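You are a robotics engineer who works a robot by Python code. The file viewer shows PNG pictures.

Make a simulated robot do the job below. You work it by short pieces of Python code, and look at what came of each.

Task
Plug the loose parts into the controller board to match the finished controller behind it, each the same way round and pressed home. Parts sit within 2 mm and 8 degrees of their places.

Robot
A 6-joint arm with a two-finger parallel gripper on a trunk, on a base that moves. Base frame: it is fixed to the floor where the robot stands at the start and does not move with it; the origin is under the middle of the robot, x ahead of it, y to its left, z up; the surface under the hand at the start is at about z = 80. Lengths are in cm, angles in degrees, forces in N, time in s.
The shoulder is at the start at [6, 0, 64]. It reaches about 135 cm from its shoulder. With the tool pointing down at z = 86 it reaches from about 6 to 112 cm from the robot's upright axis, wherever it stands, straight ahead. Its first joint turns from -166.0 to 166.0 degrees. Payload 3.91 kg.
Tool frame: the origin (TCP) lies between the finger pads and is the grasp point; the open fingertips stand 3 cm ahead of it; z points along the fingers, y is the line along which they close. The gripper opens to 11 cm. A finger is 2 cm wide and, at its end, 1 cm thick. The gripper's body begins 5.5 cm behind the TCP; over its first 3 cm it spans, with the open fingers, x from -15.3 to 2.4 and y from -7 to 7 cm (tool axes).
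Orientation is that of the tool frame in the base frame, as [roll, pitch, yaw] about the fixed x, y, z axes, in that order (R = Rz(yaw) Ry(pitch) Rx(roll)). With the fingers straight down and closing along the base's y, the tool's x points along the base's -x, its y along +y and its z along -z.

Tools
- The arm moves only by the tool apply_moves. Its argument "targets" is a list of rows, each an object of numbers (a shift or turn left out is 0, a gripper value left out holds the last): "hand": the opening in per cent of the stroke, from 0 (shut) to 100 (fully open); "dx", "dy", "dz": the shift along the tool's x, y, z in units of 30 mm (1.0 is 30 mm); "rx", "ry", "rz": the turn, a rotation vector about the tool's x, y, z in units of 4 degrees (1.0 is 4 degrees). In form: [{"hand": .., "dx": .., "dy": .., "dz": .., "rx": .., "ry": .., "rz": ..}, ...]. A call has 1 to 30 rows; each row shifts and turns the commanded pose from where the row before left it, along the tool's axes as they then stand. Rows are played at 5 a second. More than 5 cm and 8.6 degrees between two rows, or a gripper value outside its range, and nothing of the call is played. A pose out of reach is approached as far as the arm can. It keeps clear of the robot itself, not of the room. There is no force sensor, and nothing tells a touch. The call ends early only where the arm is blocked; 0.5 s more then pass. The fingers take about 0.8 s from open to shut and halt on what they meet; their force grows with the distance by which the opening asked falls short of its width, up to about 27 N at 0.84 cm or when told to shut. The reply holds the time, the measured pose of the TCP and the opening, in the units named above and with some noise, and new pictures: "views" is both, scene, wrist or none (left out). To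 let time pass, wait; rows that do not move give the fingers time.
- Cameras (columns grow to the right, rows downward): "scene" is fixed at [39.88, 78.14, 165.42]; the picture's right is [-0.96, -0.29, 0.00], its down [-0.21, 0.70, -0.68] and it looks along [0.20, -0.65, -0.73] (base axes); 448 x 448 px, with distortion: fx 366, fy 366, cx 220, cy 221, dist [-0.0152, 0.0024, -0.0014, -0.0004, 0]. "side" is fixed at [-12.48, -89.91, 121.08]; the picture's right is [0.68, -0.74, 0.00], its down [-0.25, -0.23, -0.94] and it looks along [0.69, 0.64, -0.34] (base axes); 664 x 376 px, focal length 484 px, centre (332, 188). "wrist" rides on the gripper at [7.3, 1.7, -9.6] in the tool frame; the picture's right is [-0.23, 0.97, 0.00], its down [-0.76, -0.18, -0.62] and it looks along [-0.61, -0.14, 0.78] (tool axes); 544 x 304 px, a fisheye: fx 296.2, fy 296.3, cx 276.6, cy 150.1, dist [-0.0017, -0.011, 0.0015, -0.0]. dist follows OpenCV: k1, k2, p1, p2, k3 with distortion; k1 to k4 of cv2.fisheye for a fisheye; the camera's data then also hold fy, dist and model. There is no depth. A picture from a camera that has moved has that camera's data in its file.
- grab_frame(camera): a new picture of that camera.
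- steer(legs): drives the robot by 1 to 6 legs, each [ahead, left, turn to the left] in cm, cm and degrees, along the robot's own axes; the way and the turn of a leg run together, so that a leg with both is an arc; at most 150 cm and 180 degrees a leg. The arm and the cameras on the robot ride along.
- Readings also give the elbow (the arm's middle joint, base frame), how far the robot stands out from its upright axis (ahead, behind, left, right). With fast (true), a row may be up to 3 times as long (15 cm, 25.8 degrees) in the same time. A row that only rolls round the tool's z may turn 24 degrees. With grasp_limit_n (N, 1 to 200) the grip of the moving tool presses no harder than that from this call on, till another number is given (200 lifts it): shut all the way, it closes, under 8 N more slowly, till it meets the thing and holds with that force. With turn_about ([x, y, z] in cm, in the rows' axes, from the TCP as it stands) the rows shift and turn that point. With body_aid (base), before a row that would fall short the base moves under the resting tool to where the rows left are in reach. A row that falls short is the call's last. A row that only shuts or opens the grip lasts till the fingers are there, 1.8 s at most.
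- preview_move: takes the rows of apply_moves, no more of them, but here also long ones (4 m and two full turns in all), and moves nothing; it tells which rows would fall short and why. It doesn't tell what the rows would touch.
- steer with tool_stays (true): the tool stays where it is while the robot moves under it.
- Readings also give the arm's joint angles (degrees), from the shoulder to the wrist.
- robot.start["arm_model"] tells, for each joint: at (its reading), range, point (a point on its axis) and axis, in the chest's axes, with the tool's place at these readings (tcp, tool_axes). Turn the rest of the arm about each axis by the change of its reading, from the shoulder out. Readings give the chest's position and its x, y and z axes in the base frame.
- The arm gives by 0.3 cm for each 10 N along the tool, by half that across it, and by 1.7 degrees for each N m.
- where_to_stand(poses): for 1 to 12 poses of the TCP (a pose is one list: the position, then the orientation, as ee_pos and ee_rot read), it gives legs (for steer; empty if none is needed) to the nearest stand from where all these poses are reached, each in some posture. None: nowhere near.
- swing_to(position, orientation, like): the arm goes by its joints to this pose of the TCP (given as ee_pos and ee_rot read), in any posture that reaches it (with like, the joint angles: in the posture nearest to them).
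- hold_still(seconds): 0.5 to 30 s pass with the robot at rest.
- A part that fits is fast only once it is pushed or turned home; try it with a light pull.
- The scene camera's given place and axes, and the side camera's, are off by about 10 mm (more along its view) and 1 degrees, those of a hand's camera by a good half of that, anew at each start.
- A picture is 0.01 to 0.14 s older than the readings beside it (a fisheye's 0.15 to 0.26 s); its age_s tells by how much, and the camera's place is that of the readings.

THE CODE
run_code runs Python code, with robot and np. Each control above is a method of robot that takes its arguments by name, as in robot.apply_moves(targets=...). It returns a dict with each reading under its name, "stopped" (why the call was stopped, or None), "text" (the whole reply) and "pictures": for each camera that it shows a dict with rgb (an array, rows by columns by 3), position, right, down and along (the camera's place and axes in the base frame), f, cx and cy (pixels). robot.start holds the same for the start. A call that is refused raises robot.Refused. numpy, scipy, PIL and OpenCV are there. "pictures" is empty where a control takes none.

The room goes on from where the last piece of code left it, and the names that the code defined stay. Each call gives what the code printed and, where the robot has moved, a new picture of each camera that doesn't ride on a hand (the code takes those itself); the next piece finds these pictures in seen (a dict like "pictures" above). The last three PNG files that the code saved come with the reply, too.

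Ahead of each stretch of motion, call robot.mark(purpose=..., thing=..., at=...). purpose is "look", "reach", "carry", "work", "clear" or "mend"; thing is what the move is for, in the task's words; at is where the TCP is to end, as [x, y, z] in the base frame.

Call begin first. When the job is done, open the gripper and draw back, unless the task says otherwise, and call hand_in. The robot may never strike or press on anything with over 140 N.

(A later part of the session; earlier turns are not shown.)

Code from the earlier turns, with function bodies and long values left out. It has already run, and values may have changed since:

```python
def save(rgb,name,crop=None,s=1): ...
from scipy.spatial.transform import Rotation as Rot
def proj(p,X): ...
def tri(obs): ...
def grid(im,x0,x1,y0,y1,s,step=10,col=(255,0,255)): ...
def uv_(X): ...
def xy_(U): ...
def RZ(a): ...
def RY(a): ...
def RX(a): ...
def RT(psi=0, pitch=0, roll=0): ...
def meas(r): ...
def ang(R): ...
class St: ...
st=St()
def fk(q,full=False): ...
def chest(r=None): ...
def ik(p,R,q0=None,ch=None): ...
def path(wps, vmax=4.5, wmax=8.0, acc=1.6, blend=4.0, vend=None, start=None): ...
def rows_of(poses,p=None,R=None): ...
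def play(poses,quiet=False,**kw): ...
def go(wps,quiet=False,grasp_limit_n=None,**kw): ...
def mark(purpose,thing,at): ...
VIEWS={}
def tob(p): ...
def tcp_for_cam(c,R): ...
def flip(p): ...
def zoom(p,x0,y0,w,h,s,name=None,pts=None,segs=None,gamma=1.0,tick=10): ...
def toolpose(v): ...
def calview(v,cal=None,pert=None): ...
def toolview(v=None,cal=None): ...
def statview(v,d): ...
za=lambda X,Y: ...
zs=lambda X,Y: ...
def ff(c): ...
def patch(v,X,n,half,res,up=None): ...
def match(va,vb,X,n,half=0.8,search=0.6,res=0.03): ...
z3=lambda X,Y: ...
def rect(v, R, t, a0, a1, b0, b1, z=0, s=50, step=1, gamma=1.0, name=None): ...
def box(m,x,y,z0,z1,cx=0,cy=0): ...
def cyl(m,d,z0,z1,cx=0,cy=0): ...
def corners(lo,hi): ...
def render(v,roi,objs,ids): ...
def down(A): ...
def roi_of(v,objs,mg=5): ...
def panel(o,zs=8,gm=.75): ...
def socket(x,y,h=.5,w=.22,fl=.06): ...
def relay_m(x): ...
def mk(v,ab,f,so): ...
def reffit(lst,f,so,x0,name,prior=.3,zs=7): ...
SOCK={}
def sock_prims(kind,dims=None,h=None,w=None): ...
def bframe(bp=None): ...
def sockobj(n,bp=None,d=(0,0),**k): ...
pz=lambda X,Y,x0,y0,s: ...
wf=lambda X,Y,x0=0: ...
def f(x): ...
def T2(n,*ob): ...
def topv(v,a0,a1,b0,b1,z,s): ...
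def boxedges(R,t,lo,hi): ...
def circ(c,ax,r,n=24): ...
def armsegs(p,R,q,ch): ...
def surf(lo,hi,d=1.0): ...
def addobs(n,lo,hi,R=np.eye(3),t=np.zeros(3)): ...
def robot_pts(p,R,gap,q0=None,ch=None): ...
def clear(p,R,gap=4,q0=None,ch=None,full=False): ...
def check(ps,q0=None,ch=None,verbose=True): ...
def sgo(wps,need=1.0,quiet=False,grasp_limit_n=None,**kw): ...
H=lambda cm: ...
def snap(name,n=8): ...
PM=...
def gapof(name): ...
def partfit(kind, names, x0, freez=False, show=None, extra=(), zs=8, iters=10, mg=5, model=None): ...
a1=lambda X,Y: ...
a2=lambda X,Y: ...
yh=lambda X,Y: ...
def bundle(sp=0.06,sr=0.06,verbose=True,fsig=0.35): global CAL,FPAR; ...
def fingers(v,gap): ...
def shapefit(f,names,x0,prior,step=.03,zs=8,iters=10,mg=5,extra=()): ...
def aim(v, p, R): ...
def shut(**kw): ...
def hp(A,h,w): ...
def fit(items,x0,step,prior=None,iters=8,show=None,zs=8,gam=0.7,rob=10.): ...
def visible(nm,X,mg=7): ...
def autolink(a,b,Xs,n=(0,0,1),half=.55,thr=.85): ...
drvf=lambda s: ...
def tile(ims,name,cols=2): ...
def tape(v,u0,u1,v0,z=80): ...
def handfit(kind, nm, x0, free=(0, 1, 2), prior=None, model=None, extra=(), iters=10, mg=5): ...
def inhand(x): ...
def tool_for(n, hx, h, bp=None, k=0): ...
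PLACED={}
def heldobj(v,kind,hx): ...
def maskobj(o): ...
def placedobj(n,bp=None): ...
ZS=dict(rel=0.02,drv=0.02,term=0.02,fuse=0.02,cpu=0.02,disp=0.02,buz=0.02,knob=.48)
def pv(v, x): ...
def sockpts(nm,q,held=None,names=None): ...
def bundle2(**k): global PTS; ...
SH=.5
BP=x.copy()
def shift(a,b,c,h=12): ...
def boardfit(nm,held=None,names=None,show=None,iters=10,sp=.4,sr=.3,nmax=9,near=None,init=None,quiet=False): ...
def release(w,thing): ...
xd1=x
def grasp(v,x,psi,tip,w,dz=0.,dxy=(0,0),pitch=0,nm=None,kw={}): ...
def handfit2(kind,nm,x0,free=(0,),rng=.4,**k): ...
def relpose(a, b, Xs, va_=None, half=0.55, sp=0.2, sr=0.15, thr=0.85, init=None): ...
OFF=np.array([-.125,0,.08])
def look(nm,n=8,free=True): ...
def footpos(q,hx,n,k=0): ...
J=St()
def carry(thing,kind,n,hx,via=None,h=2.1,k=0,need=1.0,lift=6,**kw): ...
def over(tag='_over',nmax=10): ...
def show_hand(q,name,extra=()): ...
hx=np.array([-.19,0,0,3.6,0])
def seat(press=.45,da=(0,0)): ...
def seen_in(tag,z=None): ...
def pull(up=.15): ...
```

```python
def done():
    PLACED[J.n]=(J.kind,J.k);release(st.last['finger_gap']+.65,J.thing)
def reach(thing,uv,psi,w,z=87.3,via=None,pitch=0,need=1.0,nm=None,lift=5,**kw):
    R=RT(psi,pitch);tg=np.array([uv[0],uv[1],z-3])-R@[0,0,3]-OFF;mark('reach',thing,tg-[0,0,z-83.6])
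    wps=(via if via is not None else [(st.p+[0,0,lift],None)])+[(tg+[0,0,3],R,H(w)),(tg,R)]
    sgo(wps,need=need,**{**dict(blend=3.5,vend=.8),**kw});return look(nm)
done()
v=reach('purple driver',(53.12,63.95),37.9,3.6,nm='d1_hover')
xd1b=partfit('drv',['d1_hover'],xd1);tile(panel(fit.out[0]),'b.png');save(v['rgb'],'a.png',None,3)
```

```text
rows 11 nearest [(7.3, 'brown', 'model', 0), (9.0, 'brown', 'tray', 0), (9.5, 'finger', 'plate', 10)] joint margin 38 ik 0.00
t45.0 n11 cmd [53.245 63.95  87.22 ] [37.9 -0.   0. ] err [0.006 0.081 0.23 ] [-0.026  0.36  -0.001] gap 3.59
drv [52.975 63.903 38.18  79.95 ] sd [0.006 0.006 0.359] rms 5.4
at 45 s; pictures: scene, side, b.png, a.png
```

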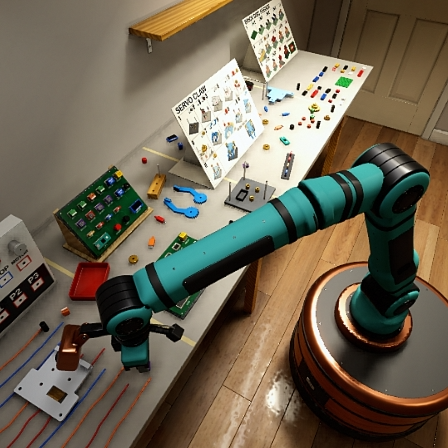

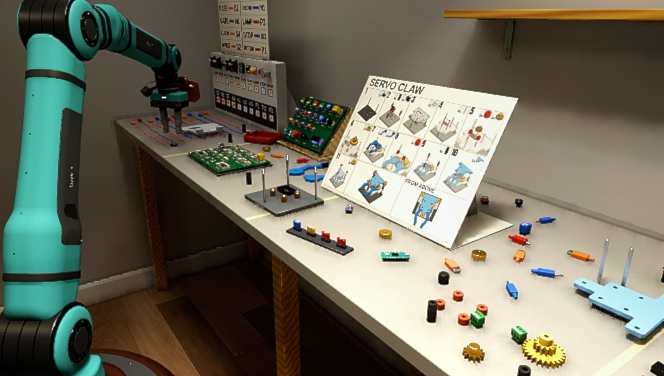

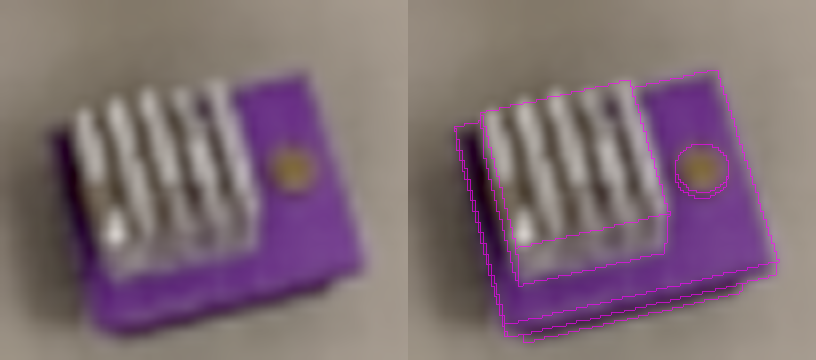

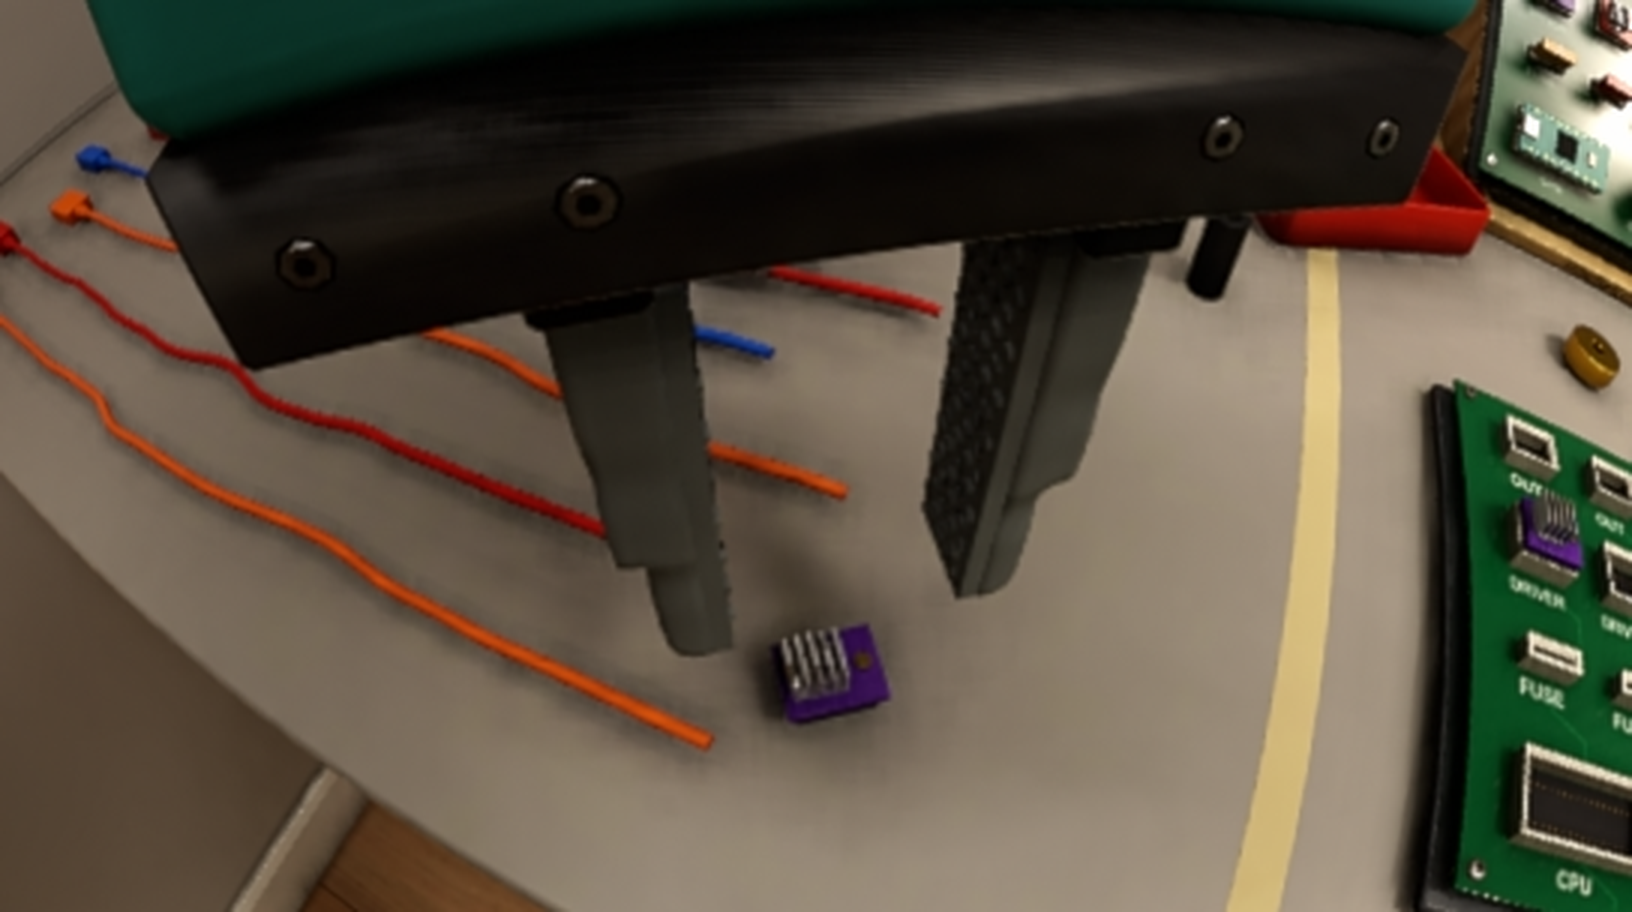

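```python
ZT=79.87
def grasp(v,x,psi,tip,w,dz=0.,dxy=(0,0),pitch=0,nm=None,kw={}):
    R=RT(psi,pitch);c=np.array([x[0]+dxy[0],x[1]+dxy[1],ZT+tip]);p,R=aim(v,c-R@[0,0,3],R);p[2]+=dz
    d=st.p[2]-p[2]
    go([(p+[0,0,min(1.8,.55*d)],R,H(w)),(p,R,H(w))],acc=1.1,vend=.5,blend=.8,quiet=True)
    shut(**kw);return look(nm)
def inhand_after(kind,nm,yaw=0,x0=0.,free=(0,),zt=None,**k):
    v=calview(VIEWS[nm]);zf=v['tp'][2]-(ZT if zt is None else zt)
    hx=handfit2(kind,nm,[x0,0,yaw,zf,0],free=free,**k);tile(panel(fit.out[0],10),'c.png');return hx
xd1b=partfit('drv',['d1_hover'],np.r_[xd1b[:3],ZT])
v=grasp(v,xd1b,xd1b[2],.6,3.2,nm='d1_grip')
hx=inhand_after('drv','d1_grip')
assert abs(st.last['finger_gap']-1.98)<.1 and abs(hx[0])<.3
q=carry('purple driver','drv','drv3',hx)
```

```text
drv [53.012 63.911 38.211 79.87 ] sd [0.006 0.006 0.36 ] rms 5.4
t47.5 n1 cmd [53.124 63.883 83.359] [38.271  0.255  0.183] err [-0.068  0.107  0.211] [0.047 0.235 0.029] gap 2.01
in hand [0.06  0.    0.    3.598 0.   ] sd [0.004] rms 5.8
rows 12 nearest [(7.2, 'brown', 'plate', 0), (8.1, 'brown', 'model', 11), (9.3, 'finger', 'plate', 0)] joint margin 39 ik 0.00
t50.9 n12 cmd [62.812 39.562 86.865] [-0.149 -0.     0.   ] err [-0.162  0.162  0.135] [-0.2    0.     0.149] gap 2.01
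board 10 [-0.032  0.049  0.021 -0.028 -0.343  0.223] sd [0.002 0.003 0.003 0.022 0.025 0.011] rms 6.9
gap 2.01 seen-cmd [-0.197  0.075  0.108]
foot vs socket (a,b,h) [-0.05   0.059  2.128] yaw,pitch,roll [ 0.236 -0.349 -0.256]
at 51 s; pictures: scene, side, c.png, b.png, a.png
```

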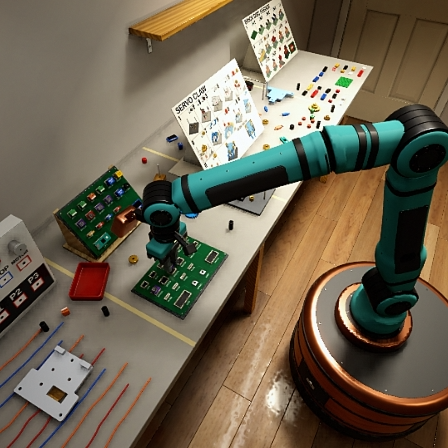

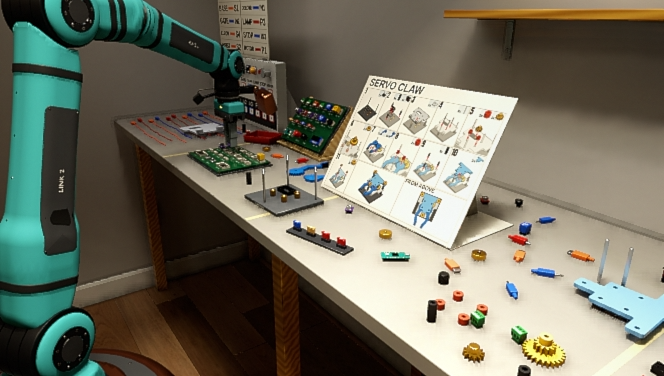

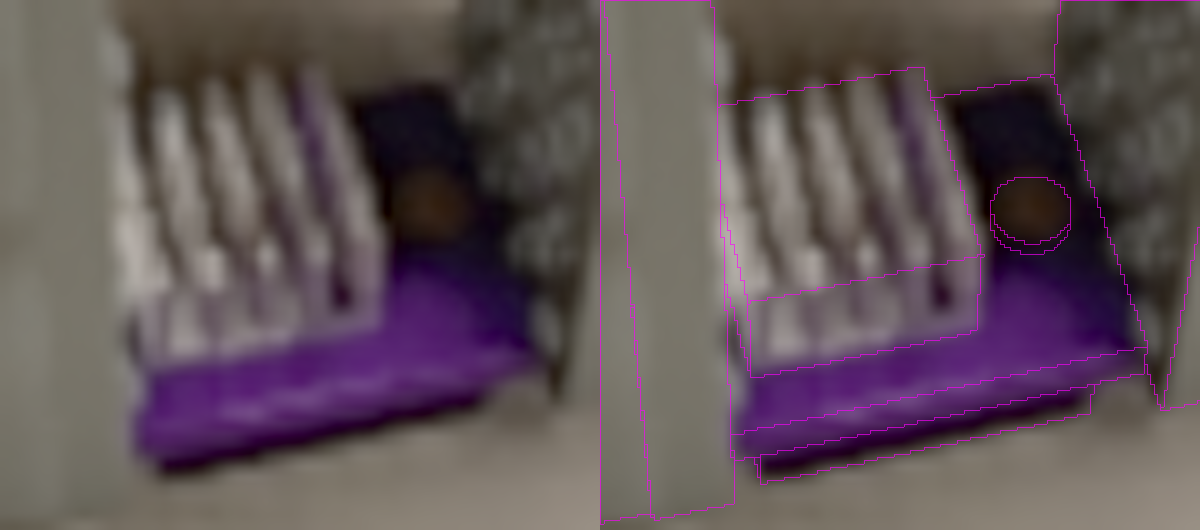

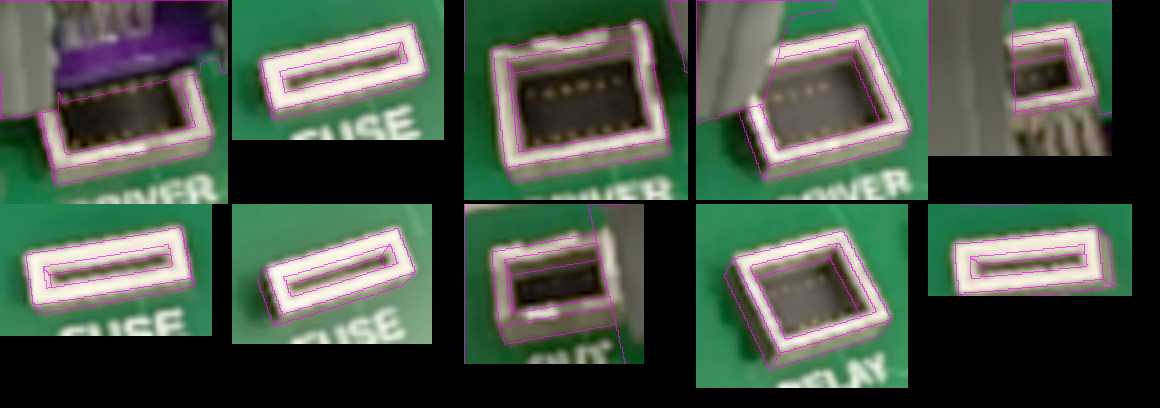

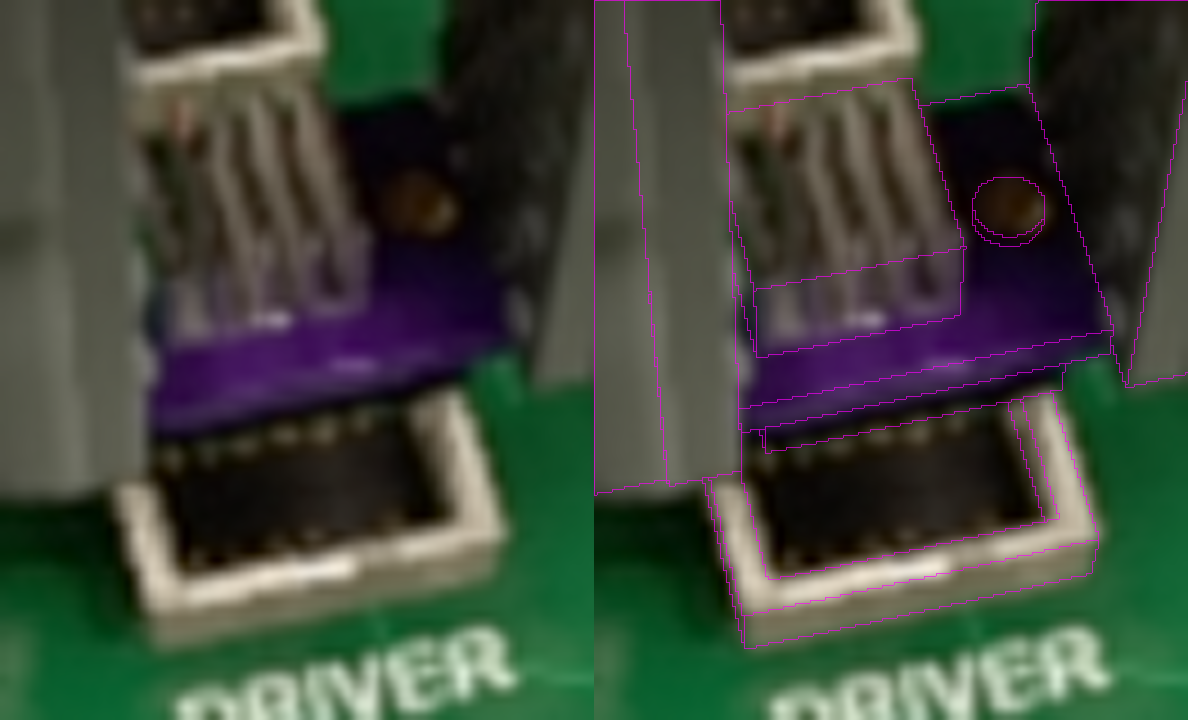

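```python
def seat_pull(press=.42,tol=.2,**k):
    seat(press,**k)
    if abs(J.d[2]-ZS[J.kind])<tol: return pull()
    print('NOT DOWN')
seat_pull()
```

```text
t53.2 n8 cmd [62.884 39.486 84.347] [-0.385 -0.35  -0.255] err [-0.103  0.009  0.513] [-0.257 -0.248 -0.216] gap 2.01
foot vs socket (a,b,h) [ 0.028 -0.01   0.046] yaw,pitch,roll [-0.208 -0.165  0.067]
give [ 0.018 -0.014  0.435] rms 6.7 gap 2.01 slip px [ 0.   -1.25  0.83]
foot vs socket (a,b,h) [ 0.034 -0.041  0.155] yaw,pitch,roll [-0.216  0.062  0.083]
give [ 0.037 -0.046 -0.04 ] rms 6.4 gap 2.01 slip px [ 0.   -2.    0.82]
rose by 0.109
at 55 s; pictures: scene, side, a.png
```

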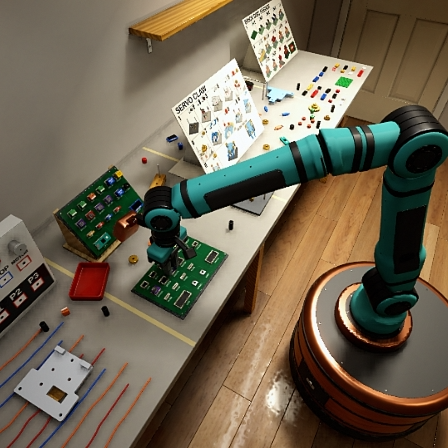

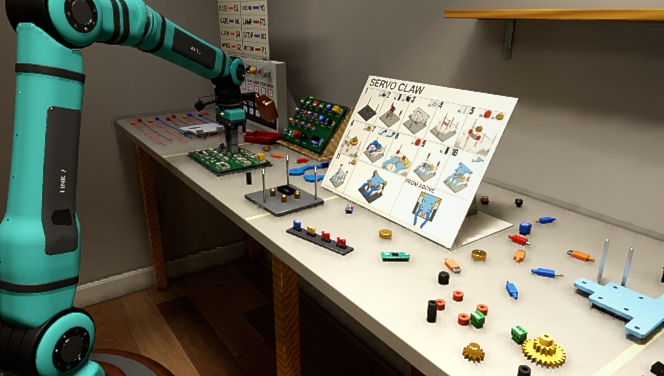

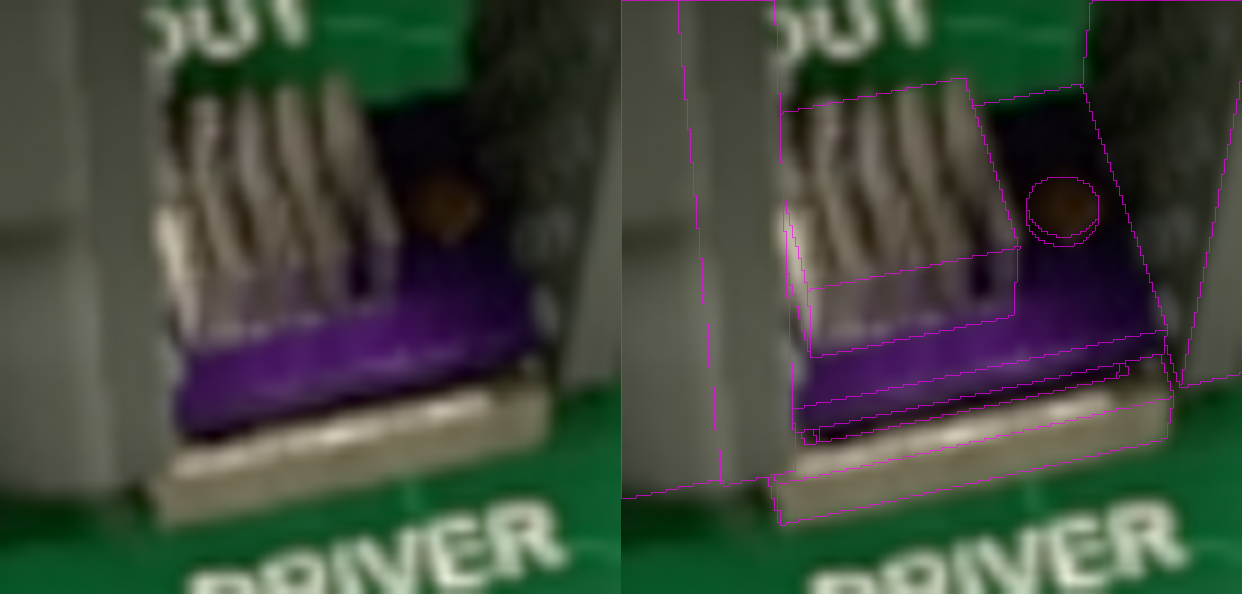

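```python
tile([zoom(VIEWS[k],245,165,70,65,9,gamma=.7) for k in('drv1_in','drv3_in','drv3_pull')],'c.png',cols=3)
def redo(press=.6,da=(0,0)):
    mark('mend',J.thing,J.home)
    top=1.0 if J.kind!='knob' else 1.5
    p=J.home+[da[0],da[1],0];hs=[.5,.85,top,.85,.6,.38,.18,0,-press/3,-press*2/3,-press]
    if J.kind=='knob': hs=[.5,.9,1.3,top,1.3,1,.75,.55,.35,.18,0,-press/3,-press*2/3,-press]
    play([((st.p*[1,1,0]+[0,0,p[2]+h]) if i<2 else p+[0,0,h],st.R,st.hand) for i,h in enumerate(hs)]);seen_in('_in')
    if abs(J.d[2]-ZS[J.kind])<.2: return pull()
    print('NOT DOWN')
redo(.62)
```

```text
t57.4 n11 cmd [62.884 39.486 84.147] [-0.385 -0.35  -0.255] err [-0.227  0.157  0.943] [-0.257 -0.248 -0.216] gap 2.01
foot vs socket (a,b,h) [ 0.032 -0.034  0.046] yaw,pitch,roll [-0.244 -0.321  0.032]
give [ 0.012 -0.035  0.635] rms 6.8 gap 2.01 slip px [ 0.25 -1.    0.79]
foot vs socket (a,b,h) [ 0.036 -0.05   0.152] yaw,pitch,roll [-0.249  0.104  0.052]
give [ 0.042 -0.053 -0.043] rms 6.5 gap 2.01 slip px [ 0.25 -1.25  0.81]
rose by 0.106
at 59 s; pictures: scene, side, c.png, a.png
```

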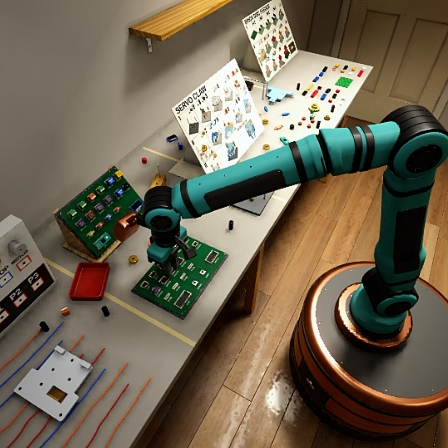

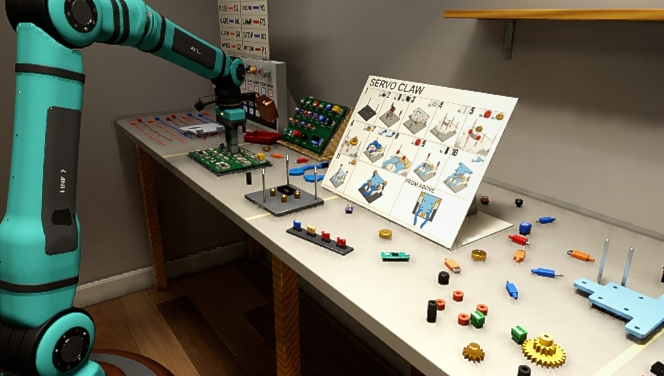

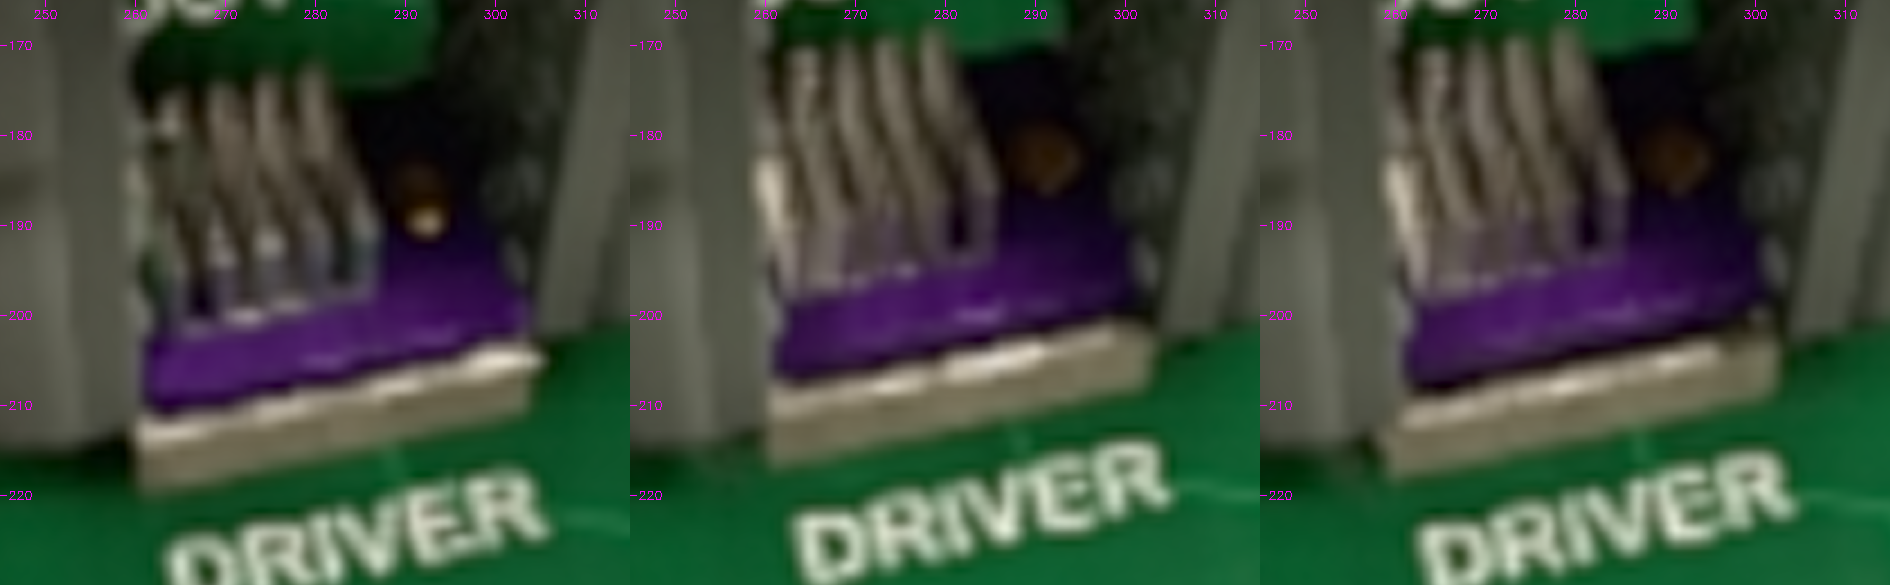

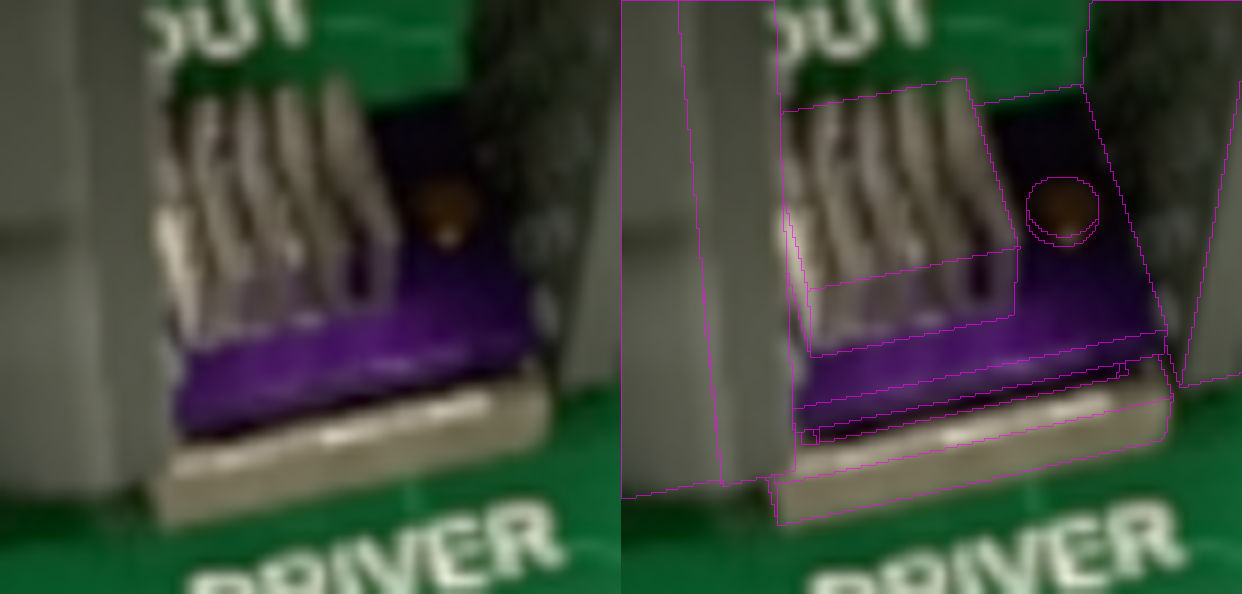

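```python
mark('mend',J.thing,J.home+[0,0,.12])
b=J.home.copy()
play([(b,st.R,st.hand),(b,st.R,H(2.6)),(b+[0,0,.12],st.R,H(2.6)),(b+[0,0,.12],st.R,H(2.6))],quiet=True)
v=look('drv3_free',free=False)
shut()
seen_in('_regrip',J.qi['tp'][2])
tile([zoom(VIEWS[k],245,165,70,65,9,gamma=.7) for k in('drv3_in','drv3_free','drv3_regrip')],'c.png',cols=3)
```

```text
t61.5 n1 cmd [62.884 39.486 84.887] [-0.385 -0.35  -0.255] err [-0.143  0.052  0.203] [-0.353  0.153 -0.214] gap 1.99
foot vs socket (a,b,h) [ 0.054 -0.035  0.185] yaw,pitch,roll [-0.209  0.041  0.029]
give [ 0.057 -0.037  0.035] rms 6.5 gap 1.99 slip px [0.5  0.5  0.67]
at 62 s; pictures: scene, side, a.png, c.png
```

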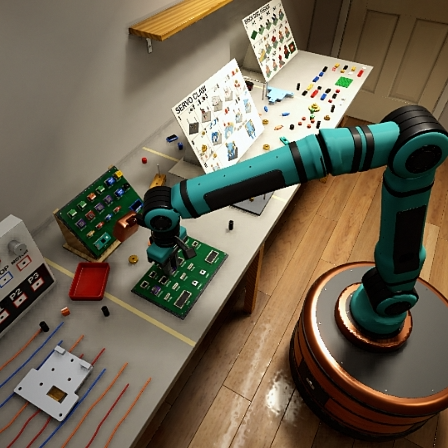

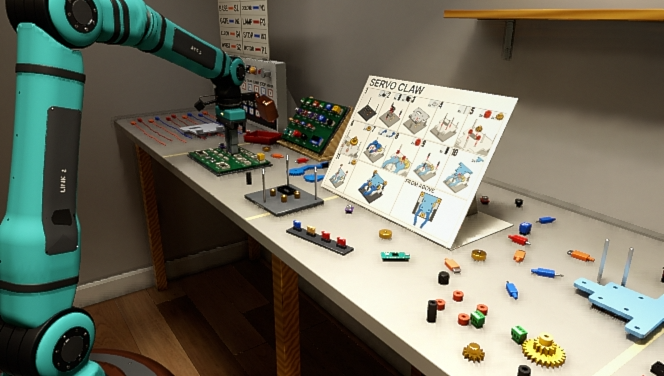

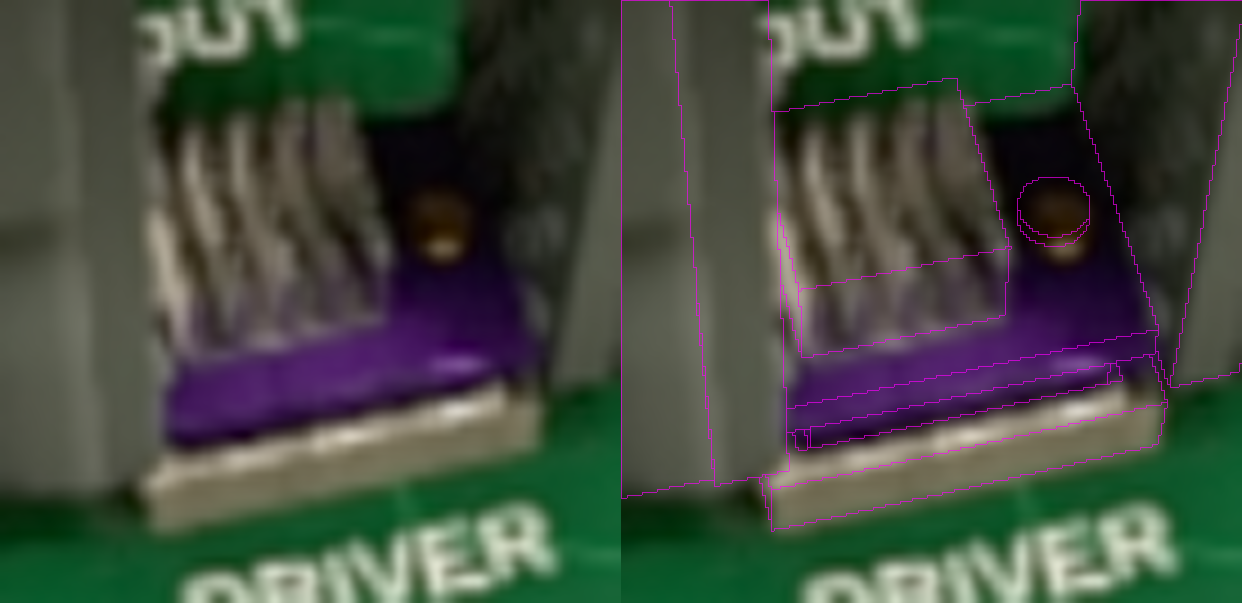

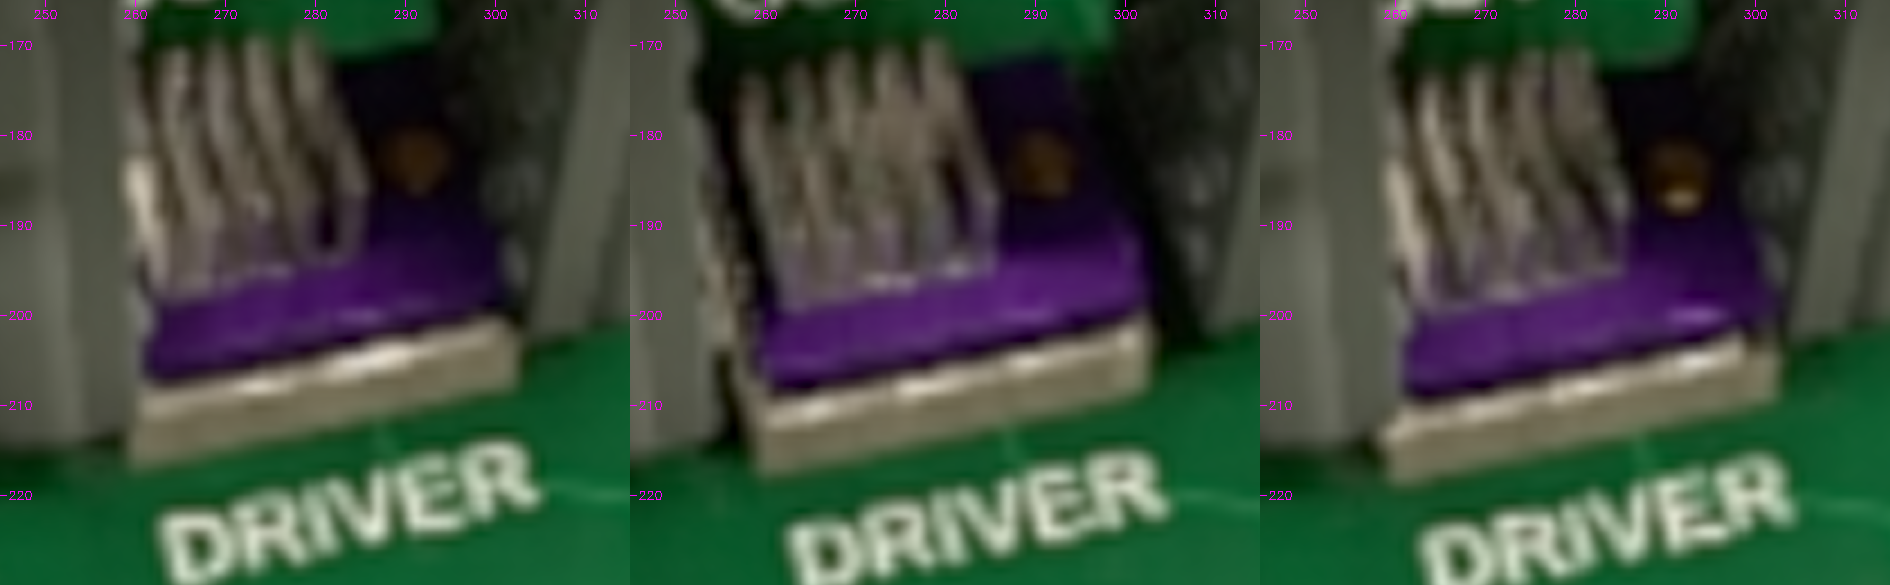

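```python
J.hx=handfit('drv','drv3_regrip',[.04,0,0,3.74,0],free=(0,))
J.home=J.home+[-.02,0,.14]
redo(.55)
tile([zoom(VIEWS[k],245,165,70,65,9,gamma=.7) for k in('drv3_regrip','drv3_in','drv3_pull')],'c.png',cols=3)
```

```text
in hand [0.098 0.    0.    3.74  0.   ] sd [0.005] rms 7.4
t64.5 n11 cmd [62.864 39.486 84.357] [-0.385 -0.35  -0.255] err [-0.116  0.115  0.623] [-0.156 -0.149 -0.216] gap 1.99
foot vs socket (a,b,h) [ 0.099 -0.024 -0.094] yaw,pitch,roll [-0.236 -0.042  0.009]
give [ 0.078 -0.024  0.427] rms 6.5 gap 1.99 slip px [-3.75  4.75  0.61]
foot vs socket (a,b,h) [ 0.028 -0.003 -0.199] yaw,pitch,roll [-0.001 -0.405  0.238]
give [-0.016 -0.018 -0.255] rms 8.0 gap 1.99 slip px [-4.    4.5   0.67]
rose by -0.104
at 66 s; pictures: scene, side, a.png, c.png
```

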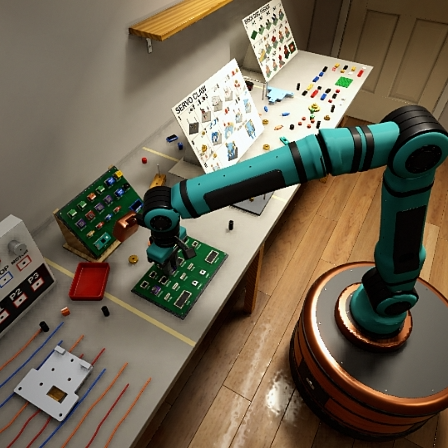

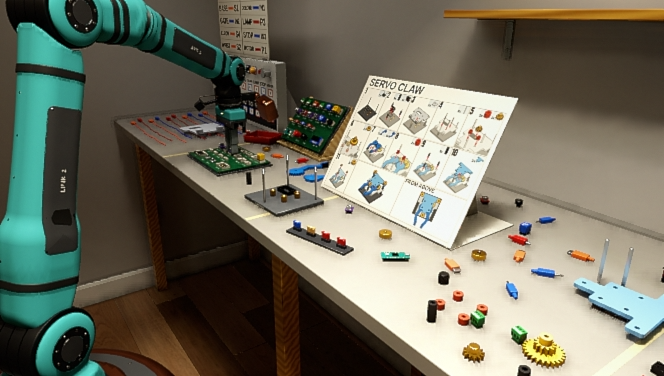

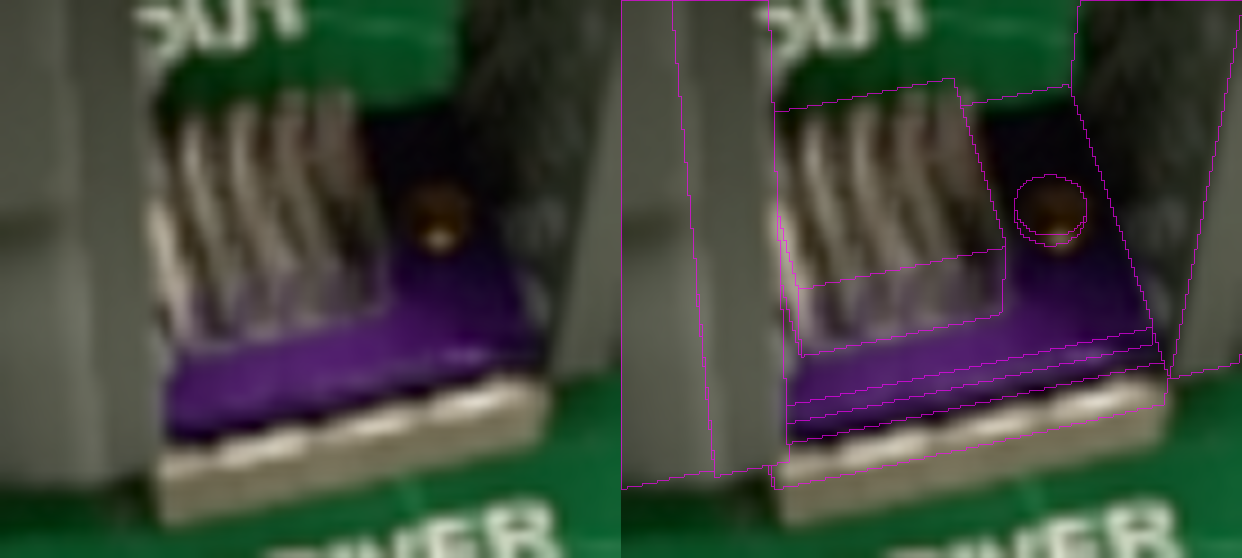

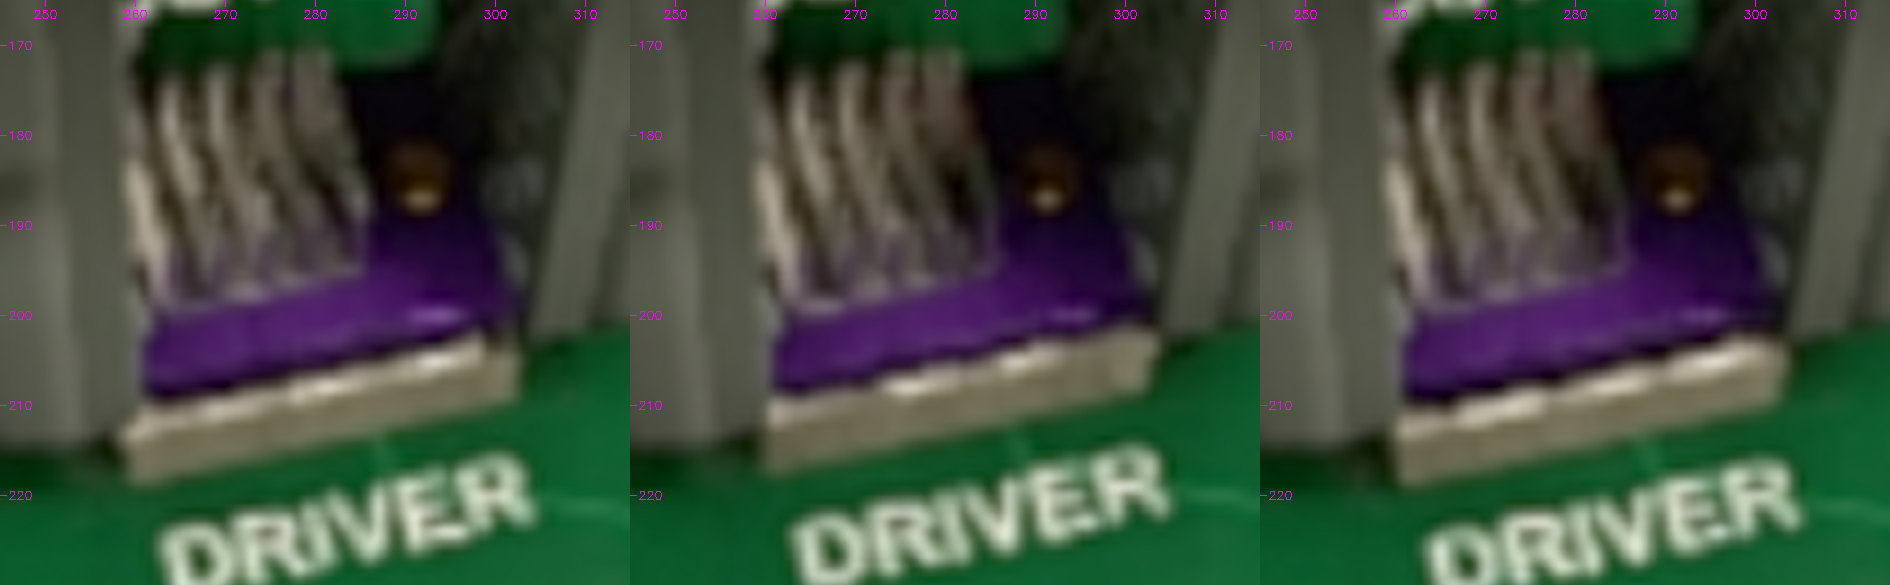

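```python
mark('mend',J.thing,J.home+[0,.32,.3])
b=J.home-[0,0,.1]          # part resting at the bottom
g=b+[0,.33,.45]
play([(b,st.R,st.hand),(b,st.R,H(2.6)),(b+[0,0,.45],st.R,H(2.6)),(g,st.R,H(2.2)),(g,st.R,H(2.2))],quiet=True)
v=look('drv3_free',free=False)
shut()
v=look('drv3_regrip',free=False)
q=boardfit('drv3_regrip',None,near=None,nmax=10,names=[n for n in SOCK if n not in('drv3','speed','grip')],init=(J.q['tp']+(st.p-VIEWS[J.nm]['cmd'][0])+[.03,-.03,0],J.qi['tR']))
Rb_,tb=bframe();print((q['tp']-tb)@Rb_-[*SOCK['drv3'][:2],0])
tile([zoom(VIEWS[k],245,165,70,65,9,gamma=.7) for k in('drv3_in','drv3_free','drv3_regrip')],'c.png',cols=3)
```

```text
t68.8 n1 cmd [62.864 39.816 85.257] [-0.385 -0.35  -0.255] err [-0.05   0.29   0.103] [-0.453  0.153 -0.113] gap 0.98
board 10 [ 0.07  -0.019  0.018 -0.187  0.544 -0.158] sd [0.001 0.002 0.002 0.013 0.018 0.008] rms 6.6
[0.019 0.281 4.136]
at 69 s; pictures: scene, side, c.png
```

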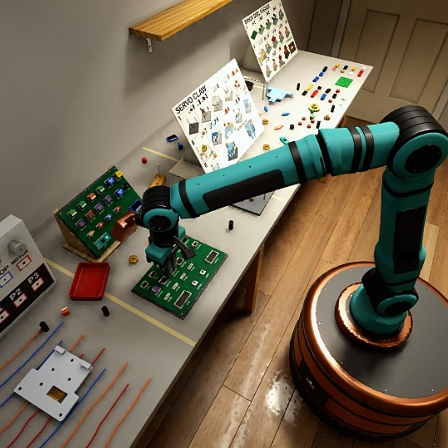

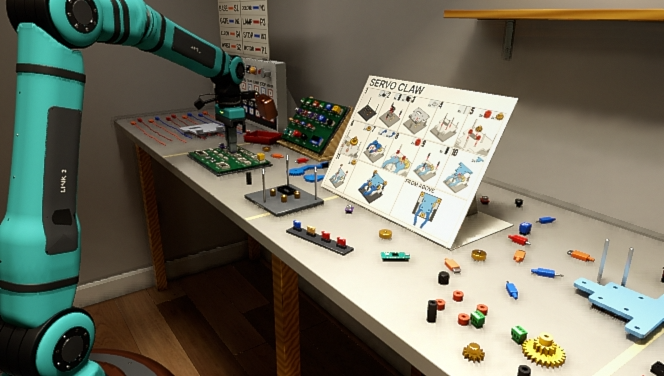

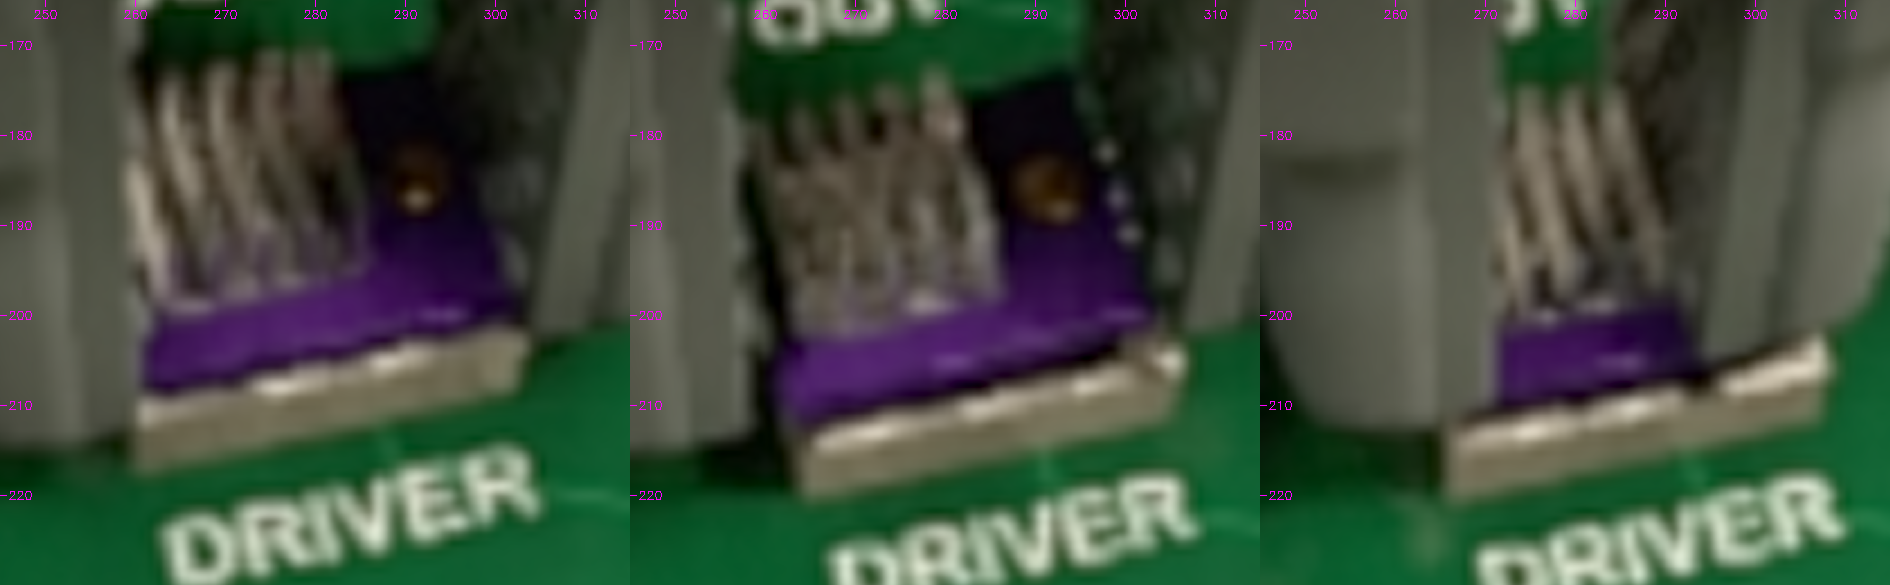

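```python
def seen_in(tag,z=None,init=None):
    nm=J.n+tag;v=look(nm,free=False);R=J.q['tR']@VIEWS[J.nm]['cmd'][1].T@st.R
    p0=J.q['tp']+(st.p-VIEWS[J.nm]['cmd'][0]);zr=(v['tp'][2]+meas(st.last)[0][2]-.08)/2+(J.q['tp'][2]-VIEWS[J.nm]['cmd'][0][2]-OFF[2])
    if init is not None: p0[:2]=init['tp'][:2];R=init['tR']
    best=None;nms=None
    for zz in (zr if z is None else z)+np.array([-.24,-.12,0,.12,.24]):
        boardfit(nm,(J.kind,J.hx),near=J.n,nmax=6,init=(np.r_[p0[:2],zz],R),quiet=True,iters=0)
        if best is None or fit.rms<best[0]: best=(fit.rms,zz)
    q=boardfit(nm,(J.kind,J.hx),near=J.n,nmax=10,init=(np.r_[p0[:2],best[1]],R),quiet=True);rms=fit.rms;J.qi=q
    J.d=footpos(q,J.hx,J.n,J.k);give=(q['tp']-st.p)-(J.q['tp']-VIEWS[J.nm]['cmd'][0])
    print('give',give,'by readings %.2f'%(zr-p0[2]),'rms %.1f'%rms,'gap',st.last['finger_gap'],'tool over board %.3f'%(q['tp'][2]-BP[2]));show_hand(q,'a.png');return q
def pull(up=.15):
    q0=J.qi;z=q0['tp'][2];give=(q0['tp']-st.p)-(J.q['tp']-VIEWS[J.nm]['cmd'][0]);h0=J.d[2]
    go([(st.p+[0,0,give[2]+up],None)],acc=.3,vmax=.35,vend=.2,quiet=True);seen_in('_pull',z+.05,q0)
    Rb_,tb=bframe();pts=[proj(q0,tb+Rb_@[*SOCK[n][:2],SH])[0] for n in SOCK]
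    sh=[shift(J.n+'_in',J.n+'_pull',c,10)[:2] for c in pts if 30<c[0]<510 and 215<c[1]<284]
    print('rose by %.3f'%(J.d[2]-h0),'picture shift',np.round(np.median(sh,0),2) if sh else None)
    tile([zoom(VIEWS[J.n+k],240,155,80,80,9,gamma=.7) for k in('_in','_pull')],'c.png');return J.d[2]-h0
J.hx=np.array([0,-.3,0,4.1,0]);J.home=st.p.copy()
redo(.55)
```

```text
t71.8 n11 cmd [62.864 39.816 84.707] [-0.385 -0.35  -0.255] err [-0.153  0.104  0.703] [-0.354  0.053 -0.114] gap 0.97
foot vs socket (a,b,h) [-0.018 -0.025 -0.064] yaw,pitch,roll [-0.272 -0.26  -0.107]
give [ 0.046 -0.047  0.467] by readings 0.52 rms 6.7 gap 0.97 tool over board 4.035
foot vs socket (a,b,h) [-0.015 -0.022 -0.067] yaw,pitch,roll [-0.293 -0.306 -0.135]
give [ 0.045 -0.043 -0.153] by readings -0.10 rms 6.7 gap 0.97 tool over board 4.032
rose by -0.003 picture shift [0. 0.]
at 74 s; pictures: scene, side, a.png, c.png
```

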